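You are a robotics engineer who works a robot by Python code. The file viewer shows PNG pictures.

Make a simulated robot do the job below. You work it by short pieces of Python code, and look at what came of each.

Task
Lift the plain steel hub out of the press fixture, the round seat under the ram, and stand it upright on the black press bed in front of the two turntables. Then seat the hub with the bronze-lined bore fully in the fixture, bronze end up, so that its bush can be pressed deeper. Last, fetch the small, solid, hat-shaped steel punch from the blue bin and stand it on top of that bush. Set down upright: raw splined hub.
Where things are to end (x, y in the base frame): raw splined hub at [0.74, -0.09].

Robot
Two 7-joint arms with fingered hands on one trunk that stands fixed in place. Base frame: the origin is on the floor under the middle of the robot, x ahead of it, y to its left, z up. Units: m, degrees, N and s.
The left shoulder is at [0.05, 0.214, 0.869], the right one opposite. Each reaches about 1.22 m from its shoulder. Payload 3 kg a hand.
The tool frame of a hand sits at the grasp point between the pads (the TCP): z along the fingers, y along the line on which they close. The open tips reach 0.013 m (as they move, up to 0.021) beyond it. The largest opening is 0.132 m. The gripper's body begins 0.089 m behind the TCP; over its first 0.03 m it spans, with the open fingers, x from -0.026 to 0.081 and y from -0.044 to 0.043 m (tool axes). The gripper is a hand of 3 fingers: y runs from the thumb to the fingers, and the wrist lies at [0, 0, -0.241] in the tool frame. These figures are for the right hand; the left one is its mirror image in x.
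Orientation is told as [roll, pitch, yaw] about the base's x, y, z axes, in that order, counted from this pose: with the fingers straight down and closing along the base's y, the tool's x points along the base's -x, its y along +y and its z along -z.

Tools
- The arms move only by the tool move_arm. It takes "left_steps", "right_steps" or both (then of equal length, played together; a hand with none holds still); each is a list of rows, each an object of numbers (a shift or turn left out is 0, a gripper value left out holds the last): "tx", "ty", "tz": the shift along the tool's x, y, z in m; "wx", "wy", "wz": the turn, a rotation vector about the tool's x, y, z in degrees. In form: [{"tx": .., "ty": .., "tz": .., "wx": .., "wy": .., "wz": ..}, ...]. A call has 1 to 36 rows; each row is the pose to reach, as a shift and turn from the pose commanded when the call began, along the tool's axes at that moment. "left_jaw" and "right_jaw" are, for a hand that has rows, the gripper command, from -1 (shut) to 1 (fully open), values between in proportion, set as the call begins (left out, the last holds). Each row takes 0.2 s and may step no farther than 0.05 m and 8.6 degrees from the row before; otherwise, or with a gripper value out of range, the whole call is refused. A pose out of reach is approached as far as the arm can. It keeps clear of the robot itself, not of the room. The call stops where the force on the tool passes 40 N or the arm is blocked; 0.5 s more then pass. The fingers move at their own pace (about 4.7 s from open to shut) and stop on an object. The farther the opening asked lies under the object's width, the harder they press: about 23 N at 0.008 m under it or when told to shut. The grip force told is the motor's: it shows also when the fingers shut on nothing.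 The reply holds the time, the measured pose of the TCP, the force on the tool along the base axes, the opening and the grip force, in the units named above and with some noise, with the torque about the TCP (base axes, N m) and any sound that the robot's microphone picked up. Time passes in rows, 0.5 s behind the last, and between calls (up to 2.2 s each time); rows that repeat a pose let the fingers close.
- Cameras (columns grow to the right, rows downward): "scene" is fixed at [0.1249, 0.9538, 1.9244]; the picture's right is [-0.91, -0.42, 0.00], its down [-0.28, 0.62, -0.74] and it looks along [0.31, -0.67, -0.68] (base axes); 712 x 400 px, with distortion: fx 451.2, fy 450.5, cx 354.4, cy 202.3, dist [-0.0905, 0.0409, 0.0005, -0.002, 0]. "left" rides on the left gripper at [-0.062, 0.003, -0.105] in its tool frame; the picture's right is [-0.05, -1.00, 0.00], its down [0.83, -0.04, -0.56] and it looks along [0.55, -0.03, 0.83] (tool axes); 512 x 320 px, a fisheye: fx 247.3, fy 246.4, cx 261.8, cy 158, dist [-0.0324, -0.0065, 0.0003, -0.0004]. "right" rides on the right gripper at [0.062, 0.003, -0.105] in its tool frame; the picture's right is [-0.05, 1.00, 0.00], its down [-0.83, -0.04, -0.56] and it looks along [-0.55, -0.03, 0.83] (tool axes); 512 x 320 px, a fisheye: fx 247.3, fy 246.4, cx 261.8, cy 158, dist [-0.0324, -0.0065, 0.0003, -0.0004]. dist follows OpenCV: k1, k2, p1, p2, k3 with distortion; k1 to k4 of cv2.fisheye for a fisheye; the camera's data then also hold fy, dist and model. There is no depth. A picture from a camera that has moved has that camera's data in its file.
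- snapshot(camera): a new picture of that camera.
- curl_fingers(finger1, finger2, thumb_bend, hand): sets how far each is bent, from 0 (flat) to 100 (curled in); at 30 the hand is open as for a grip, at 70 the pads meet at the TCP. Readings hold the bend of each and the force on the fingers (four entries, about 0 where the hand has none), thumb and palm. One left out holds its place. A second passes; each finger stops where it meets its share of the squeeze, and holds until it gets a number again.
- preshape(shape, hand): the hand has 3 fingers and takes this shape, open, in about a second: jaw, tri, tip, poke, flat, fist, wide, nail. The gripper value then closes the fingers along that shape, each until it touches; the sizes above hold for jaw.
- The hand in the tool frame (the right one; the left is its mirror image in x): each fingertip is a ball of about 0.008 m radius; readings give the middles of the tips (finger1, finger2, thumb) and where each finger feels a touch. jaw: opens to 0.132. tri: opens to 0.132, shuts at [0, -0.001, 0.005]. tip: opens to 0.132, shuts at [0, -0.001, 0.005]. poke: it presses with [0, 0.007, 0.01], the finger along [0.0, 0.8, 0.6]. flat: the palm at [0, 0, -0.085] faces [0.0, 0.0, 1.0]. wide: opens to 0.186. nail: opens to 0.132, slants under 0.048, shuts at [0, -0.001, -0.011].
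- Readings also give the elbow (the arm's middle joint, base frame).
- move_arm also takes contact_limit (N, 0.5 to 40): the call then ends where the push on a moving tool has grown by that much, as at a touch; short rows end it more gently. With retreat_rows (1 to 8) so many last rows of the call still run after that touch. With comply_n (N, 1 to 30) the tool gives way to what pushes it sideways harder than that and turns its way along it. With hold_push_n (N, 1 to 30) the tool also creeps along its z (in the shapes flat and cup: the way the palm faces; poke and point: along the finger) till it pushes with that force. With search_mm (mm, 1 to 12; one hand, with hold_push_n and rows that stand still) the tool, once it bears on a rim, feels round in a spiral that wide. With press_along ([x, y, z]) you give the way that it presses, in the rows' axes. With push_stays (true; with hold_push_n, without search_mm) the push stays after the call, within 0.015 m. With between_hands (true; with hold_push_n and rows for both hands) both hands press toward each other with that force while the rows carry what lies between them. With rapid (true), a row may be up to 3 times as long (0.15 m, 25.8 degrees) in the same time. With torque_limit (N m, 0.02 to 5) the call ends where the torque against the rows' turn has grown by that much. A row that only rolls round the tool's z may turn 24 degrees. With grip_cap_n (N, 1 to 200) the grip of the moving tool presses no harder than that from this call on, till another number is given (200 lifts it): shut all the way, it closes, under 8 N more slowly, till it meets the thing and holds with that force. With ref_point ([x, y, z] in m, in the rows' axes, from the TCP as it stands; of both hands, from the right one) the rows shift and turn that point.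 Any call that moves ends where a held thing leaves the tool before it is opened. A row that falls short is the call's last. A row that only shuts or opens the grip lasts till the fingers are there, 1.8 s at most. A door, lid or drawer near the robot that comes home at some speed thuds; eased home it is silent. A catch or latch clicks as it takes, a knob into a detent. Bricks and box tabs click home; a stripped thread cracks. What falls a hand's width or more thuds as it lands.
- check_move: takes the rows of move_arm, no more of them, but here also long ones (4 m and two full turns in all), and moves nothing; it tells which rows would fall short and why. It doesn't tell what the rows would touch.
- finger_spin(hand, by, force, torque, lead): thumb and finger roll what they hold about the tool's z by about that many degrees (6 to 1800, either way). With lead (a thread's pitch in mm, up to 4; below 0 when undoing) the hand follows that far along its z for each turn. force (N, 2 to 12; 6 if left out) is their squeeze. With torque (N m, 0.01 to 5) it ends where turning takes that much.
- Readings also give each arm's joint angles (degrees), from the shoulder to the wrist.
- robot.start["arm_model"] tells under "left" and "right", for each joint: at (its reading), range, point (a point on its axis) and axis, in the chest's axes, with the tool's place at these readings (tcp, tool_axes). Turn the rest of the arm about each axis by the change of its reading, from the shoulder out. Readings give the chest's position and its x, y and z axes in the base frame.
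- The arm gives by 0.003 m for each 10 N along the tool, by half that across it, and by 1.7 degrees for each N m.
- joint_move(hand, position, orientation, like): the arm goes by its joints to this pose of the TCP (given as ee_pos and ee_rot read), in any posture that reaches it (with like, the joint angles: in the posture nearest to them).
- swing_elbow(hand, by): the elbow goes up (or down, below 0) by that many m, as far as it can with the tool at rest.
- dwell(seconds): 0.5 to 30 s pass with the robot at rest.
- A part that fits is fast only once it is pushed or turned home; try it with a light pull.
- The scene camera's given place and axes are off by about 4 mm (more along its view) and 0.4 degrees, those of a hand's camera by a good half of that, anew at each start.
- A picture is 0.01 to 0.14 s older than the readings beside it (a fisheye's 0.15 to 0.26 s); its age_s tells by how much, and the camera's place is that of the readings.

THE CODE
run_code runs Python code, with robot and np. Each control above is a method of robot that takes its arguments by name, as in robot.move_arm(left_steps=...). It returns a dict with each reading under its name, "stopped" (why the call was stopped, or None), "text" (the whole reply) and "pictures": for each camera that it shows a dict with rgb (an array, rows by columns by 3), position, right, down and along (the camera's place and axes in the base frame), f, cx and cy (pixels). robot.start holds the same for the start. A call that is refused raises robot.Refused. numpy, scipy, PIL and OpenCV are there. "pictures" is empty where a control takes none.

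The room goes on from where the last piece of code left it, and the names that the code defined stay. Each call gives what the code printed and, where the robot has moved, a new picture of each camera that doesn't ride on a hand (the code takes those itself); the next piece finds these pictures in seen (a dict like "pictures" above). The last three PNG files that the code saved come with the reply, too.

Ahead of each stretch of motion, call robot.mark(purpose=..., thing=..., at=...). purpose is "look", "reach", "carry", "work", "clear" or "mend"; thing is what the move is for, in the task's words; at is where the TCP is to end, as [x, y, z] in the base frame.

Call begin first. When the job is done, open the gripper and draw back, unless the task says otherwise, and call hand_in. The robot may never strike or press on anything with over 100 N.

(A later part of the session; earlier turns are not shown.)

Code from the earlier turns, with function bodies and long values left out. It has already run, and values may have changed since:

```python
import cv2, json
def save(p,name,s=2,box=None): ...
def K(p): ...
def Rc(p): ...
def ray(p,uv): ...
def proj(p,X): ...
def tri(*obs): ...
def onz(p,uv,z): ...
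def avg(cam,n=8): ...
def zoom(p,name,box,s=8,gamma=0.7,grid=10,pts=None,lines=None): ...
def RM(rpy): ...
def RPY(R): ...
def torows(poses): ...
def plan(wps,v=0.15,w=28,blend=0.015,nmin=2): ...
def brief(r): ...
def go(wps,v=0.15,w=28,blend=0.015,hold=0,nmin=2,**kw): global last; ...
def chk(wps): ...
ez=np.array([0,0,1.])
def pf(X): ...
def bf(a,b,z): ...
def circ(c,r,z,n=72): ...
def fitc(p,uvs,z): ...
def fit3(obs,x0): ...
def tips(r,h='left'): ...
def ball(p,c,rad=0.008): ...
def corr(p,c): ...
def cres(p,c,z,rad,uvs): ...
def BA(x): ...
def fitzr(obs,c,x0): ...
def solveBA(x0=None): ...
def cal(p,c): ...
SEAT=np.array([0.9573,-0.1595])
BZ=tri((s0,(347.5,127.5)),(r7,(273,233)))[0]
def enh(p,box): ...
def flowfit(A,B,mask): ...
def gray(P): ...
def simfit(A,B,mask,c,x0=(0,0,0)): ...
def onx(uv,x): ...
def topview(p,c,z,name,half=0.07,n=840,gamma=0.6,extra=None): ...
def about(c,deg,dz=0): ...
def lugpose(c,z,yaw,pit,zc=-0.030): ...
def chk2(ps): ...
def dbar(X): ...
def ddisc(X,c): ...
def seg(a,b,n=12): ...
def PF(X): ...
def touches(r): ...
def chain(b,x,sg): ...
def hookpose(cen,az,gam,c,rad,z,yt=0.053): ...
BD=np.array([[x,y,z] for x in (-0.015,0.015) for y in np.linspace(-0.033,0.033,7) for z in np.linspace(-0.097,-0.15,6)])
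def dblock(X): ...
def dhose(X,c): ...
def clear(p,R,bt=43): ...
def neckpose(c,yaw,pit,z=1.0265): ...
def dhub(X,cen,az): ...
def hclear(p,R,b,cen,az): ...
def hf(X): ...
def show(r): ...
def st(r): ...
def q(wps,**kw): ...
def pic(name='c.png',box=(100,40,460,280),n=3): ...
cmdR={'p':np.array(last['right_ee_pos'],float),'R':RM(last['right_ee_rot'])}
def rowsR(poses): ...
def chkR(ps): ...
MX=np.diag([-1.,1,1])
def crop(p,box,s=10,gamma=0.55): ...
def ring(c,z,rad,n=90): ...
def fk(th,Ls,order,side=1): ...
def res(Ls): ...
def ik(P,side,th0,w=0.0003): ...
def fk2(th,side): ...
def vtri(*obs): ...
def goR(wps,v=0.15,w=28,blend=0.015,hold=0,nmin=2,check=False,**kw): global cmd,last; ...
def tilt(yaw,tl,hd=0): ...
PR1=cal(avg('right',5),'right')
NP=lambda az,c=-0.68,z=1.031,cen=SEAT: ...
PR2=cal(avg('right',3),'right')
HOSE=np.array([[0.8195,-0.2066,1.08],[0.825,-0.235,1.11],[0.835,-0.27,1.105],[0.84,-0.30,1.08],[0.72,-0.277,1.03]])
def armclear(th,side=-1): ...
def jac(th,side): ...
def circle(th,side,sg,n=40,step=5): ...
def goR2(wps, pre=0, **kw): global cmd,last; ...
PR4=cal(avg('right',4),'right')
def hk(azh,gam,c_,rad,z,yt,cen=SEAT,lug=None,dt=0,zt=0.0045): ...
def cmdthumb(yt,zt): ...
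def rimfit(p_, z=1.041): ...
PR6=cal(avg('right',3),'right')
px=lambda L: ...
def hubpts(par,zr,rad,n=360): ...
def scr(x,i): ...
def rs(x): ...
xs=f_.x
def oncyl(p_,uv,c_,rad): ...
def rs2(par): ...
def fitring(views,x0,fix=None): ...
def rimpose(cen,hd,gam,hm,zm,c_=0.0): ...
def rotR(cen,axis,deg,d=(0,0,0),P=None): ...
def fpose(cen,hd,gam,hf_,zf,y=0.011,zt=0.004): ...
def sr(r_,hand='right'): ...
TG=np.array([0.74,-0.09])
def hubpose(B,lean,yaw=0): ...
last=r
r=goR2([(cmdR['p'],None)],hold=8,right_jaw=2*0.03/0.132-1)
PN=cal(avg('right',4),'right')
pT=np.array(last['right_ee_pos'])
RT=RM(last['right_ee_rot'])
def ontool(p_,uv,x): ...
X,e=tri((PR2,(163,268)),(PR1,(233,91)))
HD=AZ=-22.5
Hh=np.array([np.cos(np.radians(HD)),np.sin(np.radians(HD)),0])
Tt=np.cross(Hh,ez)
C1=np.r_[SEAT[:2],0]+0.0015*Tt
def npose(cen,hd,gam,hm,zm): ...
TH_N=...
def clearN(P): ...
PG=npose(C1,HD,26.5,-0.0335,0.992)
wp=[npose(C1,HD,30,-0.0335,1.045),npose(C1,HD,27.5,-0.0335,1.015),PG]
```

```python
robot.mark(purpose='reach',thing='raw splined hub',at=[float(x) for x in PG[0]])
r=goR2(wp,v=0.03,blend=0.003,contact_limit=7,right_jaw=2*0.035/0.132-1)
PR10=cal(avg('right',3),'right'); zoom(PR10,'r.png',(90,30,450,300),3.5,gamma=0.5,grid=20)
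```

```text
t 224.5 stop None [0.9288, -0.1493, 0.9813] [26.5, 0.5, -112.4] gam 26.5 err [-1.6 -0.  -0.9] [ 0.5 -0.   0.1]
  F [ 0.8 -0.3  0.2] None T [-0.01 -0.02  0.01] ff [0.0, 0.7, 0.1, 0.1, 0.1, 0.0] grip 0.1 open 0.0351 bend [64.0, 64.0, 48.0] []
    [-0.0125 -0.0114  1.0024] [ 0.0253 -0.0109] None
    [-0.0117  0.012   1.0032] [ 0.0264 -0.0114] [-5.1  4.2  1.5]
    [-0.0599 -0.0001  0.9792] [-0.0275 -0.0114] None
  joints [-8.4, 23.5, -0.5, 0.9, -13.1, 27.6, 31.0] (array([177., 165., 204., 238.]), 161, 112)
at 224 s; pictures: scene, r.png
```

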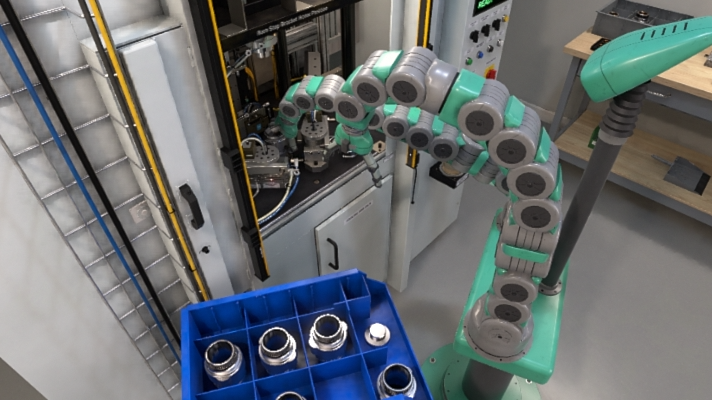

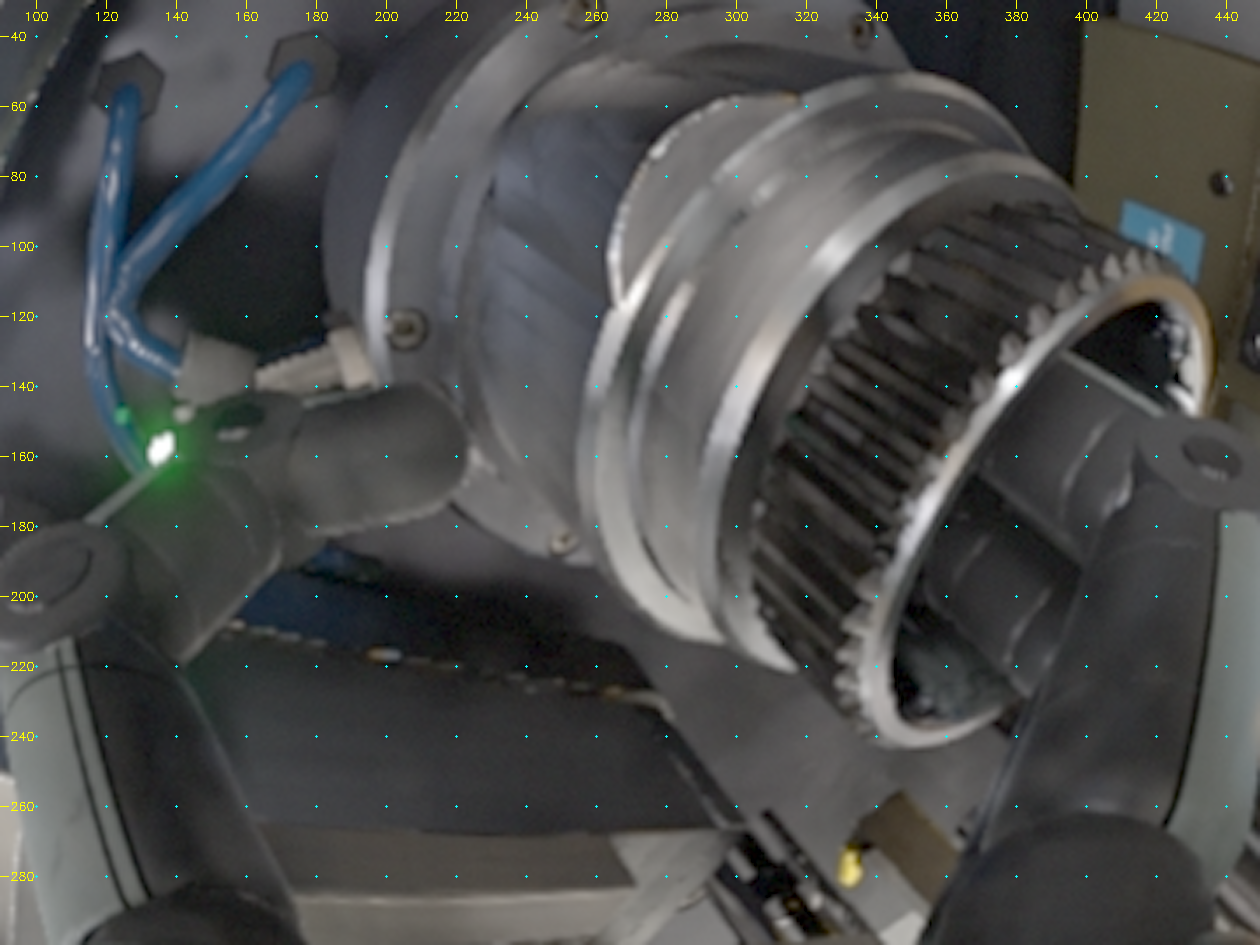

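```python
r=goR2([(cmdR['p']+0.0012*Hh-0.0005*Tt-0.0005*ez,None)],hold=4,right_jaw=-1)
```

```text
t 227.2 stop None [0.9291, -0.1495, 0.9819] [26.0, 0.3, -112.3] gam 26.0 err [-2.5  0.6  0.2] [ 0.3 -0.5  0.2]
  F [-3.2  2.5 -0.1] [-3.2  2.4  0.3] T [ 0.06 -0.38  0.02] ff [11.2, 8.9, 0.1, 0.0, 21.2, 0.1] grip 23.1 open 0.0194 bend [72.0, 68.0, 53.0] []
    [-0.0222 -0.012   0.9973] [ 0.0137 -0.0104] [-4.1 -1.5 -1. ]
    [-0.0162  0.0128  1.0003] [ 0.0203 -0.0106] [-2.2  1.3  5. ]
    [-0.0525  0.0003  0.9848] [-0.0191 -0.0125] [ 9.6 -0.2 -5.3]
  joints [-8.3, 24.2, -0.5, -0.3, -12.8, 28.7, 30.1] (array([177., 165., 203., 237.]), 160, 113)
at 227 s; pictures: scene
```

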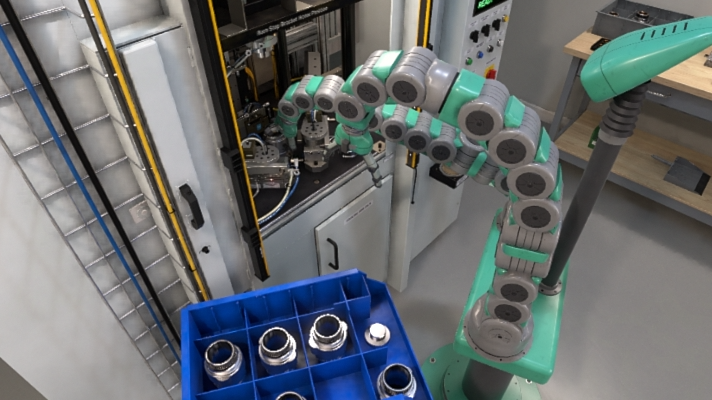

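```python
r=goR2([(cmdR['p']-0.0013*Tt-0.0028*ez-0.0005*Hh,None)],pre=1,right_jaw=2*0.024/0.132-1)
r=goR2([(cmdR['p'],None)],hold=2,right_jaw=-1)
```

```text
t 228.9 stop None [0.9299, -0.1485, 0.9798] [26.7, 0.2, -112.5] gam 26.7 err [-1.6  0.6  0.9] [ 0.2  0.2 -0. ]
  F [0.8 1.  0.6] None T [ 0.03 -0.03 -0.02] ff [1.3, 0.0, 0.0, 0.1, 0.0, 0.0] grip 0.0 open 0.0242 bend [70.0, 66.0, 52.0] []
    [-0.0193 -0.0126  0.9969] [ 0.0168 -0.0106] [-5.6 -4.4 -0.4]
    [-0.0144  0.0117  0.9997] [ 0.0225 -0.011 ] None
    [-0.0541 -0.0015  0.9817] [-0.0211 -0.0127] None
  joints [-8.4, 23.9, -0.6, 0.3, -13.3, 28.0, 30.9] (array([179., 166., 205., 240.]), 162, 114)
t 230.7 stop None [0.9297, -0.1478, 0.9793] [26.1, 0.2, -112.5] gam 26.1 err [-2.1  0.1  0.4] [ 0.2 -0.4  0. ]
  F [-1.4  0.5 -0.6] [-0.7  0.1  0.2] T [ 0.01 -0.26 -0.06] ff [10.2, 8.4, 0.0, 0.0, 19.7, 0.0] grip 23.0 open 0.0192 bend [71.0, 70.0, 54.0] []
    [-0.0204 -0.0132  0.9957] [ 0.0158 -0.0105] [-4.5 -3.   1.5]
    [-0.0189  0.0106  0.9982] [ 0.0183 -0.0121] [-3.7  1.7  0.1]
    [-0.0526 -0.001   0.9823] [-0.019  -0.0126] [ 9.1  1.1 -6.2]
  joints [-8.4, 24.2, -0.6, -0.1, -13.1, 28.5, 30.6] (array([179., 166., 205., 240.]), 165, 112)
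at 231 s; pictures: scene
```

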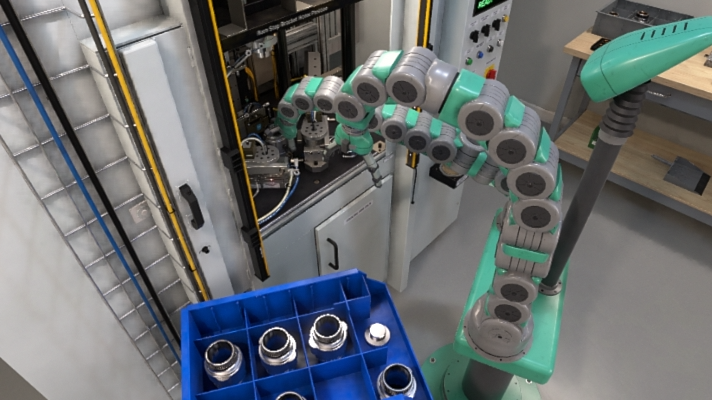

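```python
robot.mark(purpose='carry',thing='raw splined hub',at=[0.728,-0.066,0.97])
G2=(cmdR['p'].copy(),cmdR['R'].copy())
r=goR2([(G2[0]+0.014*ez+0.0007*Hh,None)],v=0.02,hold=2)
PH0=cal(avg('right',3),'right'); zoom(PH0,'r.png',(90,30,450,300),3.5,gamma=0.5,grid=20)
```

```text
t 232.8 stop None [0.93, -0.1495, 0.9871] [25.8, 0.2, -112.3] gam 25.8 err [-1.9  1.5 -5.8] [ 0.2 -0.7  0.2]
  F [  0.2   0.  -17.8] [  0.4  -0.5 -17.6] T [-0.02 -0.53  0.02] ff [12.4, 14.8, 0.0, 0.1, 19.4, 0.1] grip 22.9 open 0.0164 bend [70.0, 69.0, 54.0] []
    [-0.018  -0.0124  1.0014] [ 0.0162 -0.008 ] [-4.8 -1.8  2.3]
    [-0.0167  0.0122  1.0034] [ 0.0182 -0.0093] [-0.8  1.6  4.4]
    [-0.0502 -0.0001  0.9894] [-0.018  -0.0113] [ 8.3  2.5 -5.1]
  joints [-8.1, 25.3, -0.7, -2.5, -12.8, 30.6, 29.2] (array([177., 165., 203., 238.]), 155, 118)
at 233 s; pictures: scene, r.png
```

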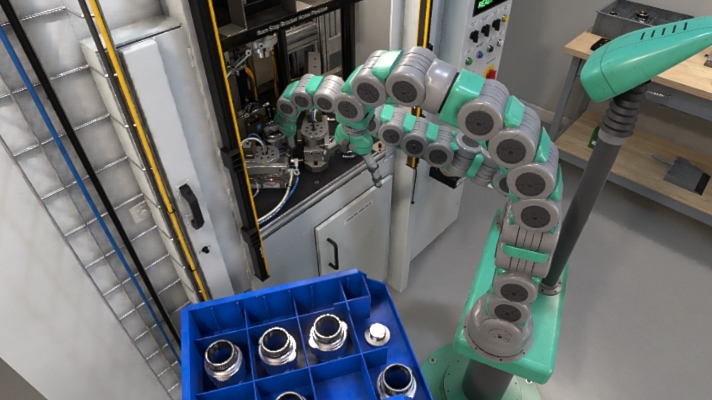

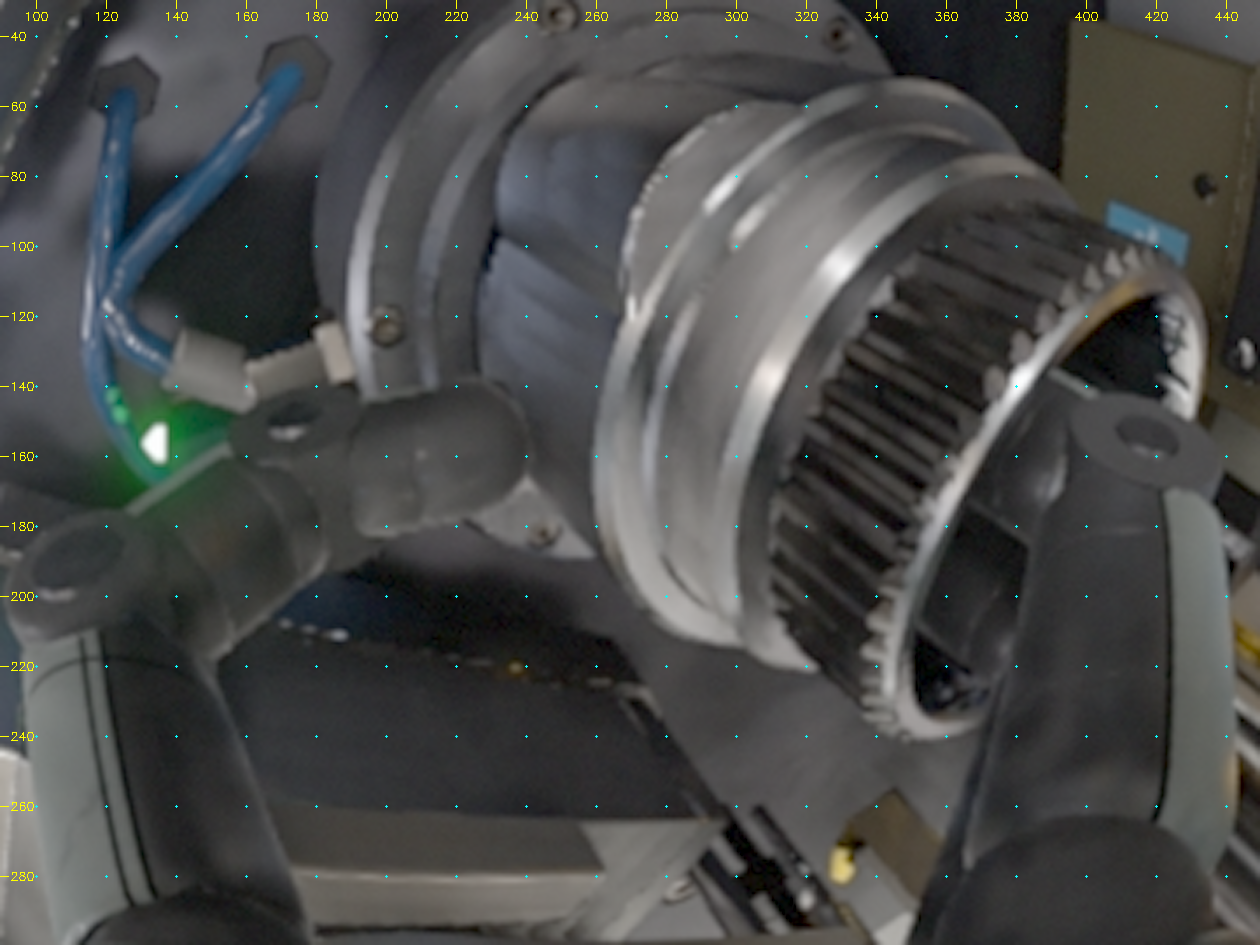

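```python
def shift(pa,pb,box):
    a_=pa['rgb'].mean(2)[box[1]:box[3],box[0]:box[2]].astype(np.float32); b_=pb['rgb'].mean(2)[box[1]:box[3],box[0]:box[2]].astype(np.float32)
    W_=np.eye(2,3,dtype=np.float32)
    try: _,W_=cv2.findTransformECC(a_,b_,W_,cv2.MOTION_TRANSLATION,(3,100,1e-5),None,5)
    except Exception as e: return None
    return W_[:,2].round(2)
r=robot.dwell(seconds=5); last=r; sr(r)
PH1=cal(avg('right',3),'right'); print(shift(PH0,PH1,(300,90,400,230)),shift(PH0,PH1,(255,70,300,200)),shift(PH0,PH1,(110,40,215,135)))
```

```text
t 237.8 stop None [0.93, -0.1494, 0.9876] [25.8, 0.2, -112.3] gam 25.8 err [-1.9  1.4 -5.3] [ 0.2 -0.7  0.2]
  F [  1.5  -0.4 -17.7] [  0.6  -0.3 -17.5] T [-0.04 -0.49 -0.01] ff [12.6, 15.3, 0.1, 0.0, 20.1, 0.0] grip 22.3 open 0.0159 bend [70.0, 69.0, 54.0] []
    [-0.018  -0.0125  1.0019] [ 0.0162 -0.008 ] [-5.4 -1.7  1.6]
    [-0.0167  0.0111  1.0032] [ 0.0179 -0.0087] [-1.3  2.   4.8]
    [-0.0502 -0.0002  0.9899] [-0.018  -0.0113] [ 7.9  2.9 -5.5]
  joints [-8.1, 25.3, -0.7, -2.5, -12.8, 30.6, 29.2] (array([177., 165., 203., 238.]), 155, 118)
[-0.55 -0.13] [-0.62  0.15] [0.68 0.3 ]
at 238 s; pictures: scene
```

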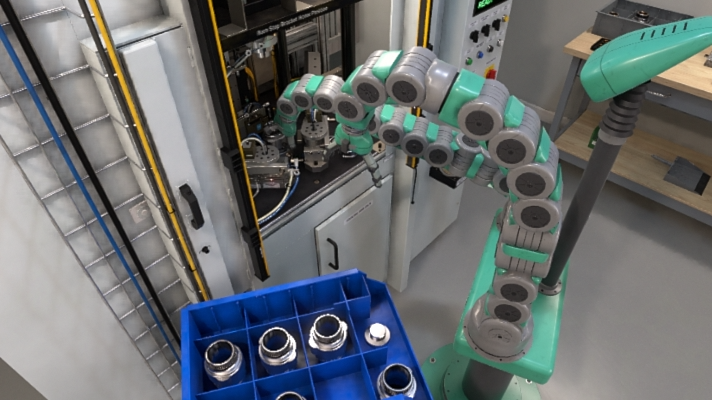

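```python
G3=(cmdR['p'].copy(),cmdR['R'].copy()); HB0=C1+0.9405*ez
wp=[hubpose(HB0+0.015*ez+0.001*Hh,1.2),hubpose(HB0+0.036*ez+0.001*Hh,3.0)]
goR(wp,v=0.025,blend=0.003,check=True)
r=goR2(wp,v=0.025,blend=0.003,hold=1,contact_limit=9)
PH2=cal(avg('right',3),'right'); zoom(PH2,'r.png',(90,30,450,300),3.5,gamma=0.5,grid=20); print(shift(PH0,PH2,(300,90,400,230)),shift(PH0,PH2,(255,70,300,200)))
```

```text
9 every row is in reach
t 240.9 stop None [0.9303, -0.1467, 1.0271] [29.6, 0.2, -112.4] gam 29.6 err [-0.9 -1.2 -0.3] [0.2 0.1 0.1]
  F [ -0.2   0.7 -18.8] None T [-0.06 -0.54  0.01] ff [13.8, 16.4, 0.1, 0.0, 22.5, 0.1] grip 23.5 open 0.0156 bend [70.0, 69.0, 54.0] []
    [-0.0197 -0.0151  1.0421] [ 0.0162 -0.008 ] [-4.7 -2.7  2.6]
    [-0.0186  0.0085  1.0435] [ 0.0179 -0.0087] [-0.9  2.7  6.3]
    [-0.0511 -0.0029  1.028 ] [-0.018  -0.0113] [ 8.6  2.9 -4.9]
  joints [-8.4, 23.4, -1.2, -0.5, -14.9, 28.9, 30.8] (array([184., 171., 212., 249.]), 136, 142)
[-1.82 -2.55] [-2.3  0.1]
at 241 s; pictures: scene, r.png
```

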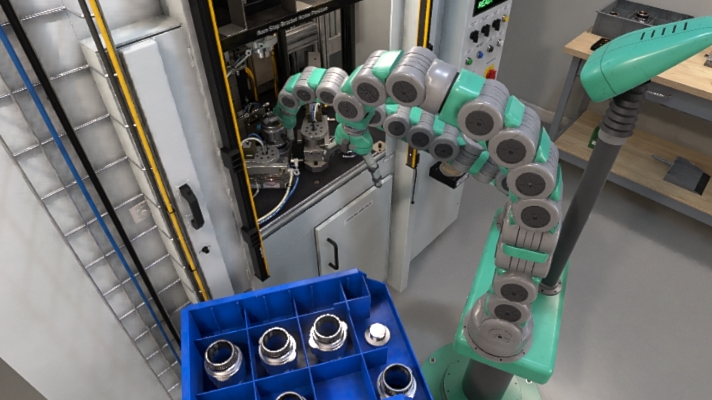

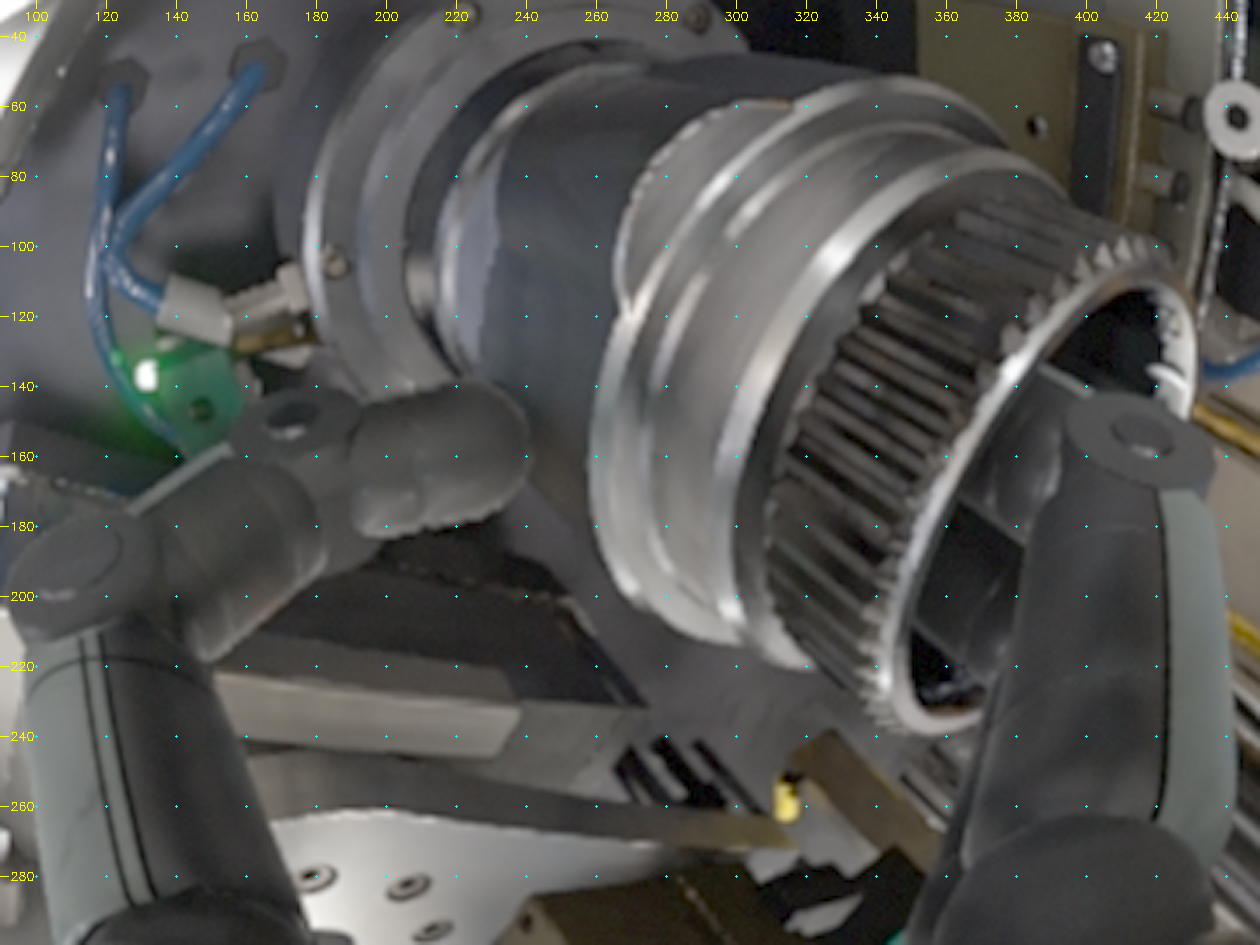

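```python
wp=[hubpose(bf(-0.012,0.006,1.03),5),hubpose(bf(-0.04,0.011,1.06),6),hubpose(bf(-0.19,0.011,1.06),2,-8),hubpose(bf(-0.223,0.010,1.025),0,-12),hubpose(bf(-0.223,0.010,0.955),0,-12)]
poses=goR(wp,v=0.10,blend=0.012,check=True)
th=np.array(last['right_joint angles'])
for P in poses[::3]:
    th,e=ik(P,-1,th); print(np.round(P[0],3),th.round(),round(e,4),armclear(th),np.linalg.norm(fk2(th,-1)[0][:,None]-fk2(last['left_joint angles'],1)[0][None],axis=2).min().round(3))
```

```text
20 every row is in reach
[ 0.929 -0.147  1.034] [ -9.  23.  -1.  -1. -15.  29.  30.] 0.0 (array([184., 171., 213., 249.]), 131, 148) 0.367
[ 0.915 -0.134  1.082] [ -9.  22.  -2.  -1. -16.  30.  31.] 0.0 (array([195., 181., 227., 258.]), 108, 187) 0.337
[ 0.872 -0.115  1.109] [ -9.  18.  -4.   5. -15.  28.  38.] 0.0001 (array([213., 198., 249., 271.]), 112, 225) 0.298
[ 0.816 -0.095  1.11 ] [ -9.  15.  -5.   9. -14.  26.  45.] 0.0001 (array([240., 223., 279., 292.]), 149, 256) 0.263
[ 0.761 -0.075  1.109] [-11.  12.  -7.  12. -12.  25.  52.] 0.0 (array([270., 252., 311., 321.]), 193, 290) 0.228
[ 0.728 -0.063  1.067] [-12.  11.  -8.  15. -10.  24.  59.] 0.0 (array([288., 271., 322., 340.]), 233, 288) 0.213
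[ 0.727 -0.063  1.014] [-12.  11.  -9.  17.  -9.  21.  61.] 0.0 (array([292., 274., 322., 340.]), 264, 265) 0.223
at 241 s; pictures: scene
```

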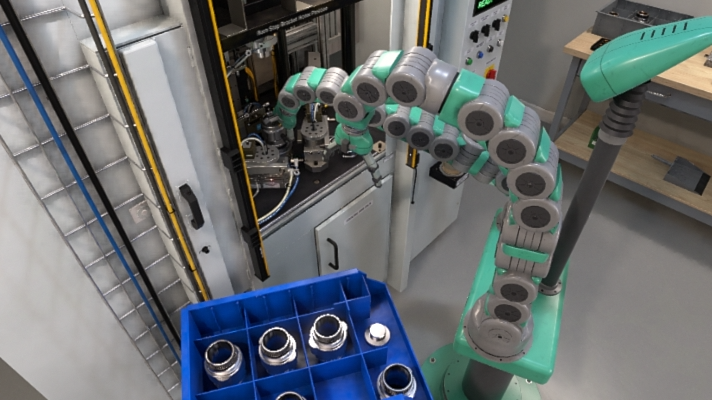

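```python
r=goR2(wp,v=0.10,blend=0.012)
PH3=cal(avg('right',5),'right'); zoom(PH3,'r.png',(0,0,512,320),3,gamma=0.55,grid=20); print(shift(PH0,PH3,(300,90,400,230)),shift(PH0,PH3,(255,70,300,200)))
topview(corr(PH3,xs[5:11]),TG,0.918,'t1.png',half=0.14,extra=[0.0425,0.05])
PS=cal(avg('scene',8),'scene'); zoom(PS,'s.png',(260,100,380,220),8,gamma=0.6,grid=10)
```

```text
t 245.4 stop None [0.7272, -0.0614, 1.0069] [26.3, 0.2, -124.8] gam 26.3 err [-0.8 -1.5 -0.5] [ 0.2 -0.2 -0.3]
  F [  0.2  -0.6 -17.2] None T [ 0.12 -0.56 -0.03] ff [14.3, 16.0, 0.1, 0.1, 21.4, 0.0] grip 23.6 open 0.0154 bend [70.0, 69.0, 54.0] []
    [-0.2368 -0.0135  1.0213] [ 0.0162 -0.008 ] [-3.5 -2.8  2.9]
    [-0.2407  0.0098  1.0226] [ 0.0179 -0.0087] [-0.4  1.8  5.8]
    [-0.2708 -0.0085  1.0091] [-0.018  -0.0113] [ 8.1  4.7 -5.3]
  joints [-13.4, 11.6, -7.5, 17.1, -11.1, 20.7, 62.5] (array([290., 272., 323., 341.]), 270, 264)
[-2.2  -4.44] [-2.65 -0.81]
at 245 s; pictures: scene, r.png, t1.png, s.png
```

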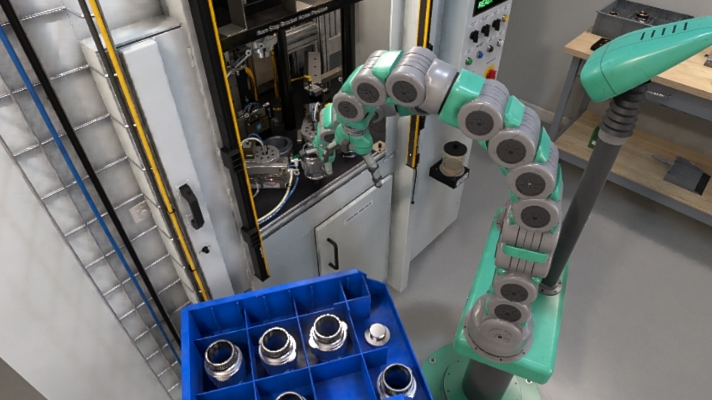

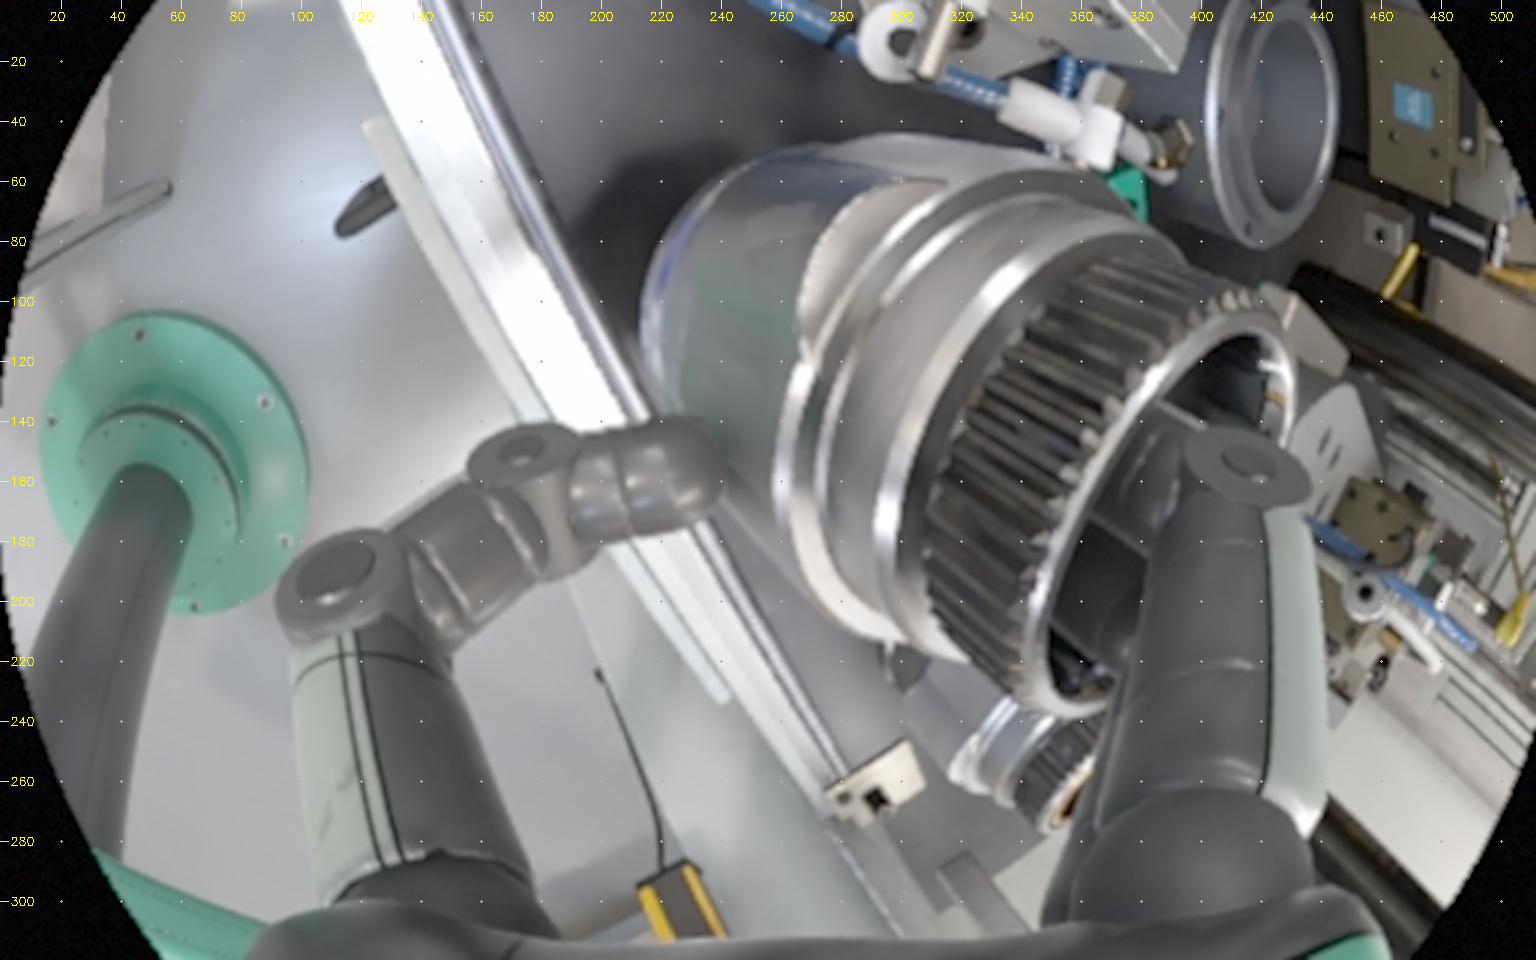

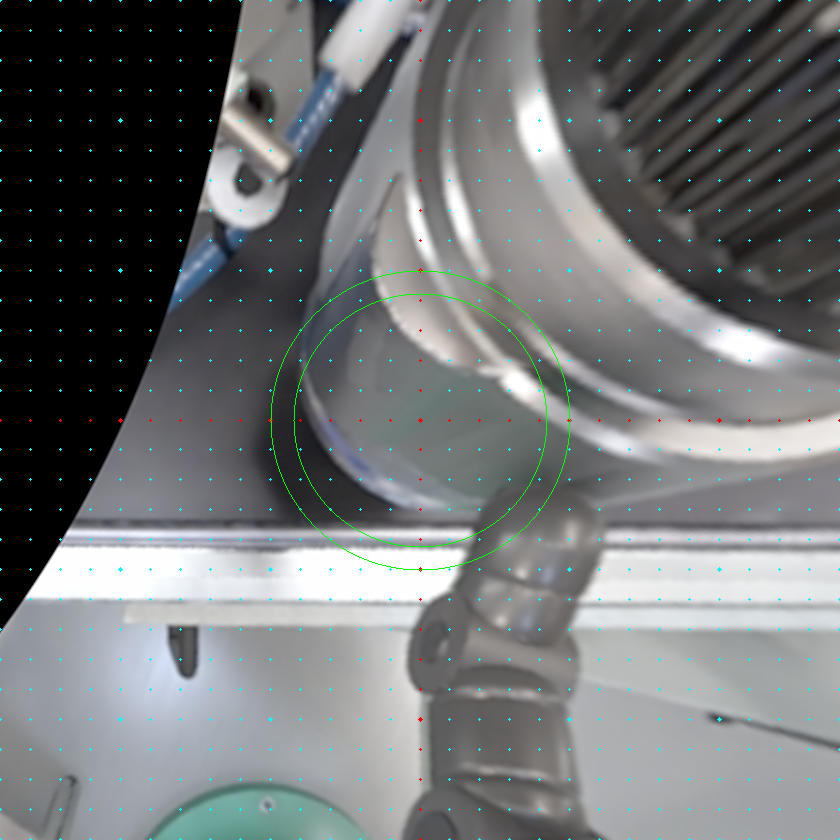

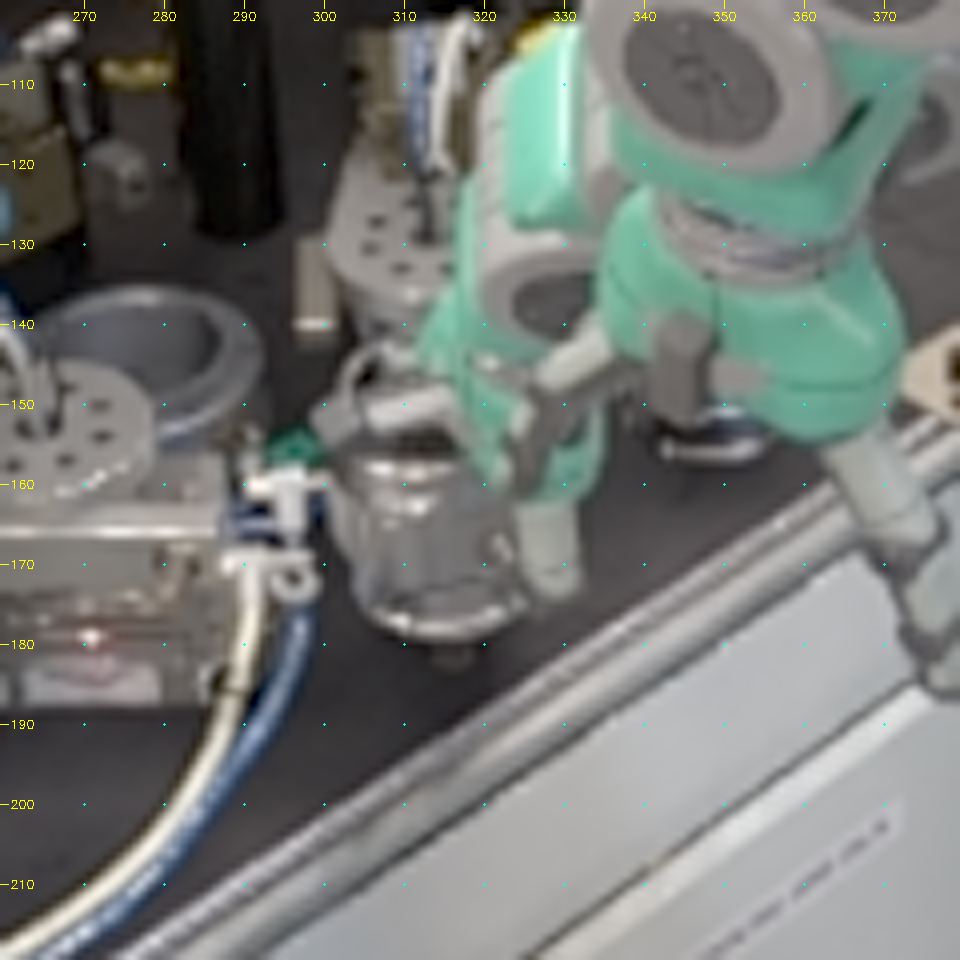

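```python
r=goR2([hubpose(bf(-0.2215,0.0085,0.94),0,-12),hubpose(bf(-0.2215,0.0085,0.909),0,-12)],v=0.022,blend=0.003,contact_limit=12)
PH4=cal(avg('right',3),'right'); zoom(PH4,'r.png',(90,0,450,300),3,gamma=0.55,grid=20)
print(hubpose(bf(-0.2215,0.0085,0.918),0,-12)[0])
```

```text
t 248.5 stop stopped in row 13 (right hand): the force on the tool changed by as much as was asked; the commanded pose now lies on the row's line, as far along as the tool got [0.7277, -0.0638, 0.9699] [26.4, 0.3, -124.8] gam 26.4 err [0. 0. 0.] [0. 0. 0.]
  F [  0.7   0.6 -15. ] None T [ 0.18 -0.39 -0.02] ff [12.5, 14.4, 0.0, 0.0, 20.4, 0.0] grip 23.1 open 0.0157 bend [71.0, 69.0, 54.0] []
    [-0.2355 -0.0115  0.9843] [ 0.0162 -0.008 ] [-4.7 -3.1  1.9]
    [-0.2393  0.0119  0.9856] [ 0.0179 -0.0087] [-2.8  2.7  4.8]
    [-0.2694 -0.0064  0.972 ] [-0.018  -0.0113] [ 7.8  5.  -4.2]
  joints [-12.7, 12.0, -8.4, 18.3, -10.7, 18.7, 64.4] (array([292., 274., 321., 339.]), 292, 251)
[ 0.72828123 -0.06499551  0.97035572]
at 249 s; pictures: scene, r.png
```

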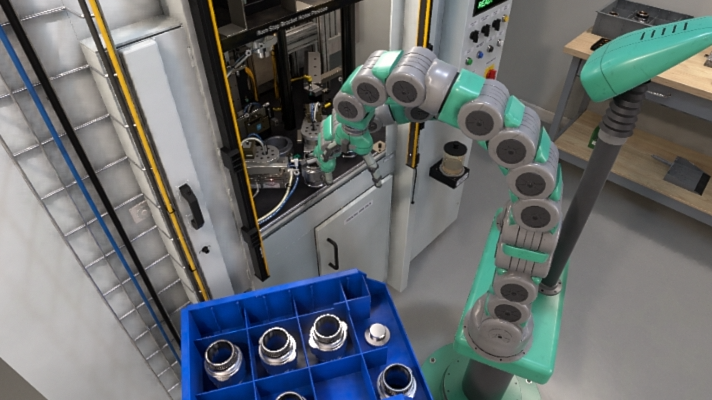

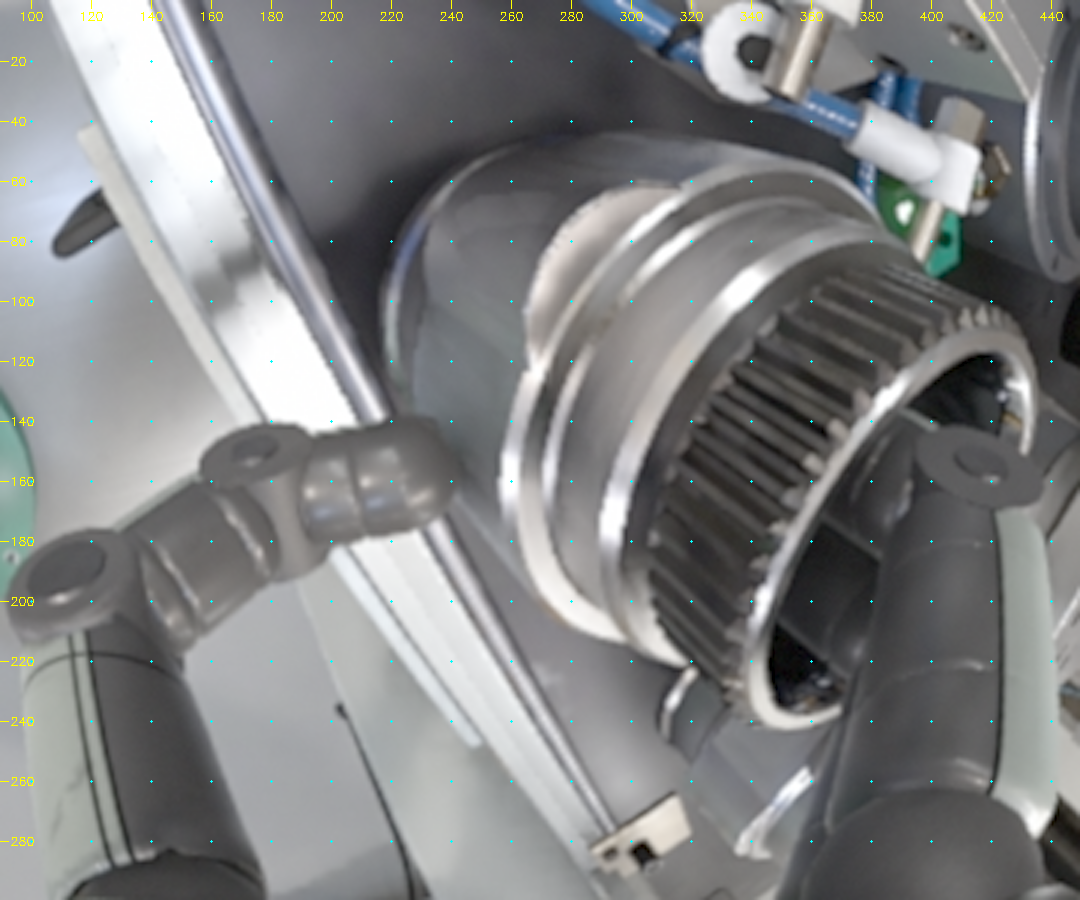

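```python
AZ=-34.5; H2=np.array([np.cos(np.radians(AZ)),np.sin(np.radians(AZ)),0]); CEN=bf(-0.2215,0.0085,0)[:2]
Pd=hubpose(bf(-0.2215,0.0085,0.918),0,-12); cmdR['R']=Pd[1]; cmdR['p']=np.r_[Pd[0][:2],0.9699]
r=goR2([(cmdR['p']-0.0075*ez,None)],v=0.02,hold=1)
robot.mark(purpose='clear',thing='raw splined hub',at=[0.731,-0.067,1.04])
r=goR2([(cmdR['p']+0.003*H2+0.002*ez,None)],pre=2,v=0.02,right_jaw=2*0.037/0.132-1)
PH4=cal(avg('right',3),'right'); zoom(PH4,'r.png',(90,0,450,300),3,gamma=0.55,grid=20)
```

```text
t 249.6 stop None [0.7276, -0.0625, 0.9686] [26.8, 0.3, -124.8] gam 26.8 err [-2.  -1.7  6.2] [ 0.3  0.3 -0.3]
  F [-1.8  3.6  1. ] None T [ 0.01 -0.35 -0.02] ff [13.2, 12.5, 0.0, 0.0, 23.2, 0.0] grip 23.0 open 0.0167 bend [71.0, 69.0, 54.0] []
    [-0.0198 -0.015   0.985 ] [ 0.0157 -0.0104] [-3.6 -2.   0.1]
    [-0.017   0.0091  0.986 ] [ 0.0188 -0.0101] [-3.4  2.   1.9]
    [-0.0504 -0.0037  0.973 ] [-0.017  -0.0135] [ 9.6  2.8 -4.7]
  joints [-12.7, 12.0, -8.6, 18.4, -10.7, 18.4, 64.6] (array([293., 275., 322., 341.]), 294, 253)
t 253.8 stop None [0.73, -0.0664, 0.9624] [26.4, 0.3, -124.8] gam 26.4 err [-0.8  0.2 -2. ] [ 0.3 -0.1 -0.3]
  F [0.5 0.4 0.7] None T [-0.    0.01  0.04] ff [0.0, 0.0, 0.0, 0.1, 0.1, 0.0] grip 0.0 open 0.0375 bend [63.0, 63.0, 47.0] []
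    [-0.0057 -0.0136  0.9838] [ 0.0267 -0.0106] None
    [-0.0059  0.0102  0.9834] [ 0.0265 -0.0104] None
    [-0.0556 -0.0019  0.9606] [-0.0282 -0.012 ] None
  joints [-12.4, 12.2, -8.5, 18.4, -10.7, 18.4, 64.3] (array([290., 272., 319., 336.]), 295, 247)
at 254 s; pictures: scene, r.png
```

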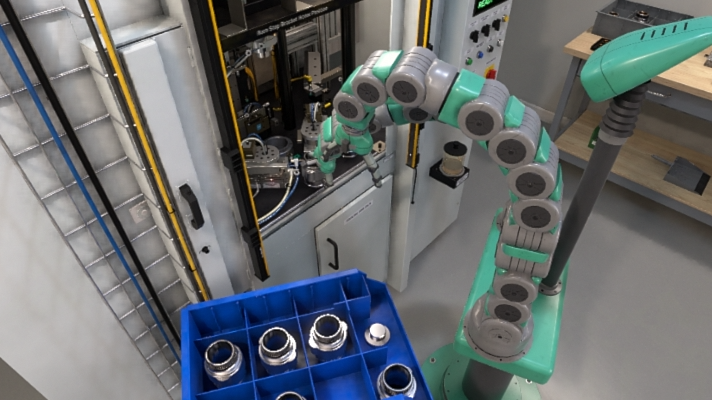

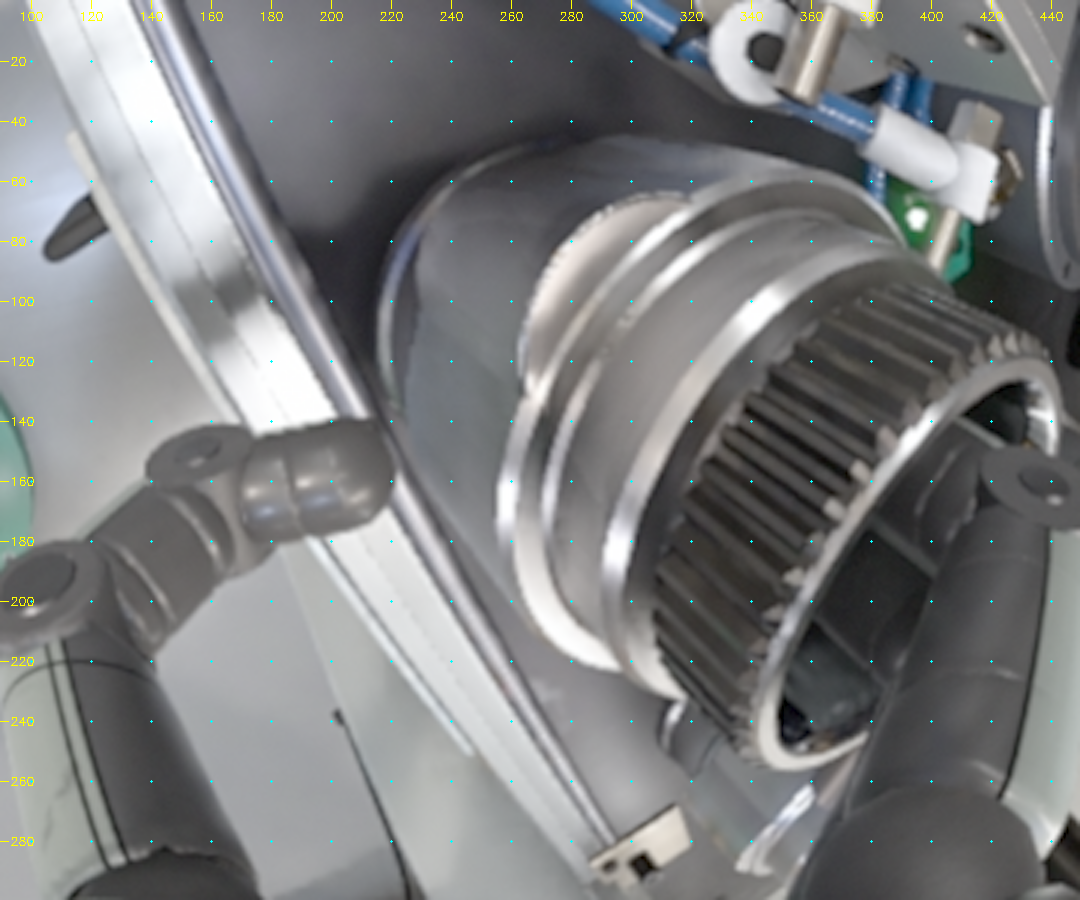

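```python
FLIP=np.diag([-1.,-1,1])
def n2pose(cen,hd,gam,hm,zm,c_=0.0):
    R_=hookpose(cen,hd,gam,c_,0,0,0)[1]; h=np.array([np.cos(np.radians(hd)),np.sin(np.radians(hd)),0])
    return (np.r_[cen[:2],zm]+hm*h+0.011*R_[:,2],R_@FLIP)
def fchain(x,op=0.0): 
    return np.vstack([seg(np.array([x,0.034,-0.097]),np.array([x,0.056+op*.5,-0.052])),seg(np.array([x,0.056+op*.5,-0.052]),np.array([x,0.0415+op*.9,-0.0225])),seg(np.array([x,0.0415+op*.9,-0.0225]),np.array([x,0.021+op,-0.011]))])
CAMB=np.array([[x,y,z] for x,z in ((0.052,-0.108),(0.064,-0.098),(0.076,-0.089),(0.083,-0.10),(0.092,-0.115),(0.07,-0.135)) for y in (-0.018,0.003,0.024)])
def hose1(X):
    H_=PF(np.vstack([seg(np.array([0.8195,-0.2066,1.04]),HOSE[0]),seg(HOSE[0],HOSE[1]),seg(HOSE[1],np.array([0.848,-0.26,1.10]))])); return np.linalg.norm(X[:,None]-H_[None],axis=2).min(1)-0.006
def clearF2(P,op=0.008):
    out=[]
    for S_,rad in ((np.vstack([fchain(0.012,op),fchain(-0.012,op)]),0.0115),(BD,0.013),(CAMB,0.0)):
        X=PF(P[0]+S_@P[1].T); out.append([int(1000*(f-rad).min()) for f in (dbar(X),ddisc(X,[-0.116,-0.088]),ddisc(X,[-0.102,0.113]),dblock(X),hose1(X))])
    return out
th=np.array([-8,22,-1,3,-14,26,-150.])
for hd in (-26,-29,-32,-36):
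  for c_ in (0,0.15):
    for g,zm in ((26,0.990),(29,1.03)):
        P=n2pose(C1,hd,g,-0.038,zm,c_); th2,e=ik(P,-1,th,w=0.00003); print(hd,c_,g,zm,th2.round(),round(e,4),clearF2(P))
th=np.array(last['right_joint angles'])-np.array([0,0,0,0,0,0,180])
for zm in (1.06,0.977):
    P=n2pose(BZ,-40,26,-0.038,zm); th,e=ik(P,-1,th); print(th.round(),round(e,4),armclear(th),(P[0]+CAMB@P[1].T)[[12,14]].round(3))
```

```text
-26 0 26 0.99 [  -9.   25.   -1.   -2.  -15.   30. -146.] 0.0 [[6, 31, 30, 4, 71], [20, 29, 28, 45, 67], [34, 10, 110, 92, 3]]
-26 0 29 1.03 [ -10.   24.   -1.   -2.  -17.   30. -146.] 0.0 [[6, 31, 30, 27, 71], [54, 51, 50, 80, 67], [67, 47, 124, 119, 18]]
-26 0.15 26 0.99 [ -11.   27.   -1.   -5.  -23.   33. -146.] 0.0118 [[10, 34, 19, 1, 82], [28, 42, 16, 41, 80], [38, 20, 97, 90, 21]]
-26 0.15 29 1.03 [ -12.   26.   -1.   -5.  -25.   33. -146.] 0.0122 [[10, 35, 23, 24, 76], [59, 61, 41, 76, 81], [74, 56, 114, 119, 34]]
-29 0 26 0.99 [ -10.   27.   -1.   -5.  -16.   33. -145.] 0.0008 [[11, 37, 24, 2, 77], [23, 34, 23, 44, 72], [33, 10, 104, 89, 10]]
-29 0 29 1.03 [ -10.   26.   -1.   -5.  -18.   33. -145.] 0.0013 [[11, 37, 24, 25, 77], [56, 55, 47, 80, 73], [67, 47, 119, 115, 22]]
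-29 0.15 26 0.99 [ -12.   27.   -1.   -5.  -24.   33. -143.] 0.0157 [[14, 39, 14, 0, 87], [32, 47, 11, 40, 85], [37, 20, 91, 87, 27]]
-29 0.15 29 1.03 [ -12.   26.   -2.   -5.  -26.   33. -143.] 0.0162 [[15, 39, 18, 23, 81], [62, 65, 39, 76, 86], [73, 56, 110, 116, 40]]
-32 0 26 0.99 [ -10.   27.   -1.   -5.  -18.   33. -142.] 0.0037 [[16, 41, 19, 0, 82], [26, 40, 19, 44, 77], [32, 10, 99, 85, 14]]
-32 0 29 1.03 [ -11.   26.   -1.   -5.  -20.   33. -142.] 0.0045 [[16, 41, 19, 23, 82], [58, 59, 44, 79, 78], [66, 47, 114, 112, 28]]
-32 0.15 26 0.99 [ -12.   27.   -1.   -5.  -25.   33. -140.] 0.0196 [[19, 43, 9, -3, 93], [36, 53, 7, 40, 90], [36, 20, 86, 84, 32]]
-32 0.15 29 1.03 [ -13.   26.   -2.   -5.  -27.   33. -140.] 0.0204 [[19, 43, 13, 22, 86], [64, 69, 37, 76, 91], [73, 56, 105, 113, 45]]
-36 0 26 0.99 [ -11.   27.   -1.   -5.  -19.   33. -138.] 0.008 [[23, 48, 12, -3, 90], [31, 47, 13, 43, 83], [30, 10, 91, 80, 19]]
-36 0 29 1.03 [ -11.   26.   -1.   -5.  -21.   33. -138.] 0.0092 [[23, 48, 12, 22, 89], [61, 64, 41, 79, 85], [65, 47, 107, 107, 36]]
-36 0.15 26 0.99 [ -12.   27.   -1.   -5.  -26.   33. -136.] 0.0252 [[25, 49, 3, -5, 101], [42, 60, 2, 40, 96], [35, 22, 79, 81, 39]]
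-36 0.15 29 1.03 [ -13.   26.   -2.   -5.  -28.   33. -137.] 0.0263 [[25, 49, 6, 20, 91], [68, 75, 35, 76, 98], [72, 57, 99, 110, 53]]
[  -1.    8.   -4.   20.  -14.   19. -129.] 0.0 (array([154., 146., 134., 184.]), 214, 215) [[ 0.609 -0.304  1.161]
 [ 0.58  -0.28   1.143]]
[  -0.    9.   -5.   23.  -14.   15. -125.] 0.0 (array([156., 149., 134., 184.]), 263, 151) [[ 0.609 -0.304  1.078]
 [ 0.58  -0.28   1.06 ]]
at 254 s; pictures: none, as the robot has not moved
```

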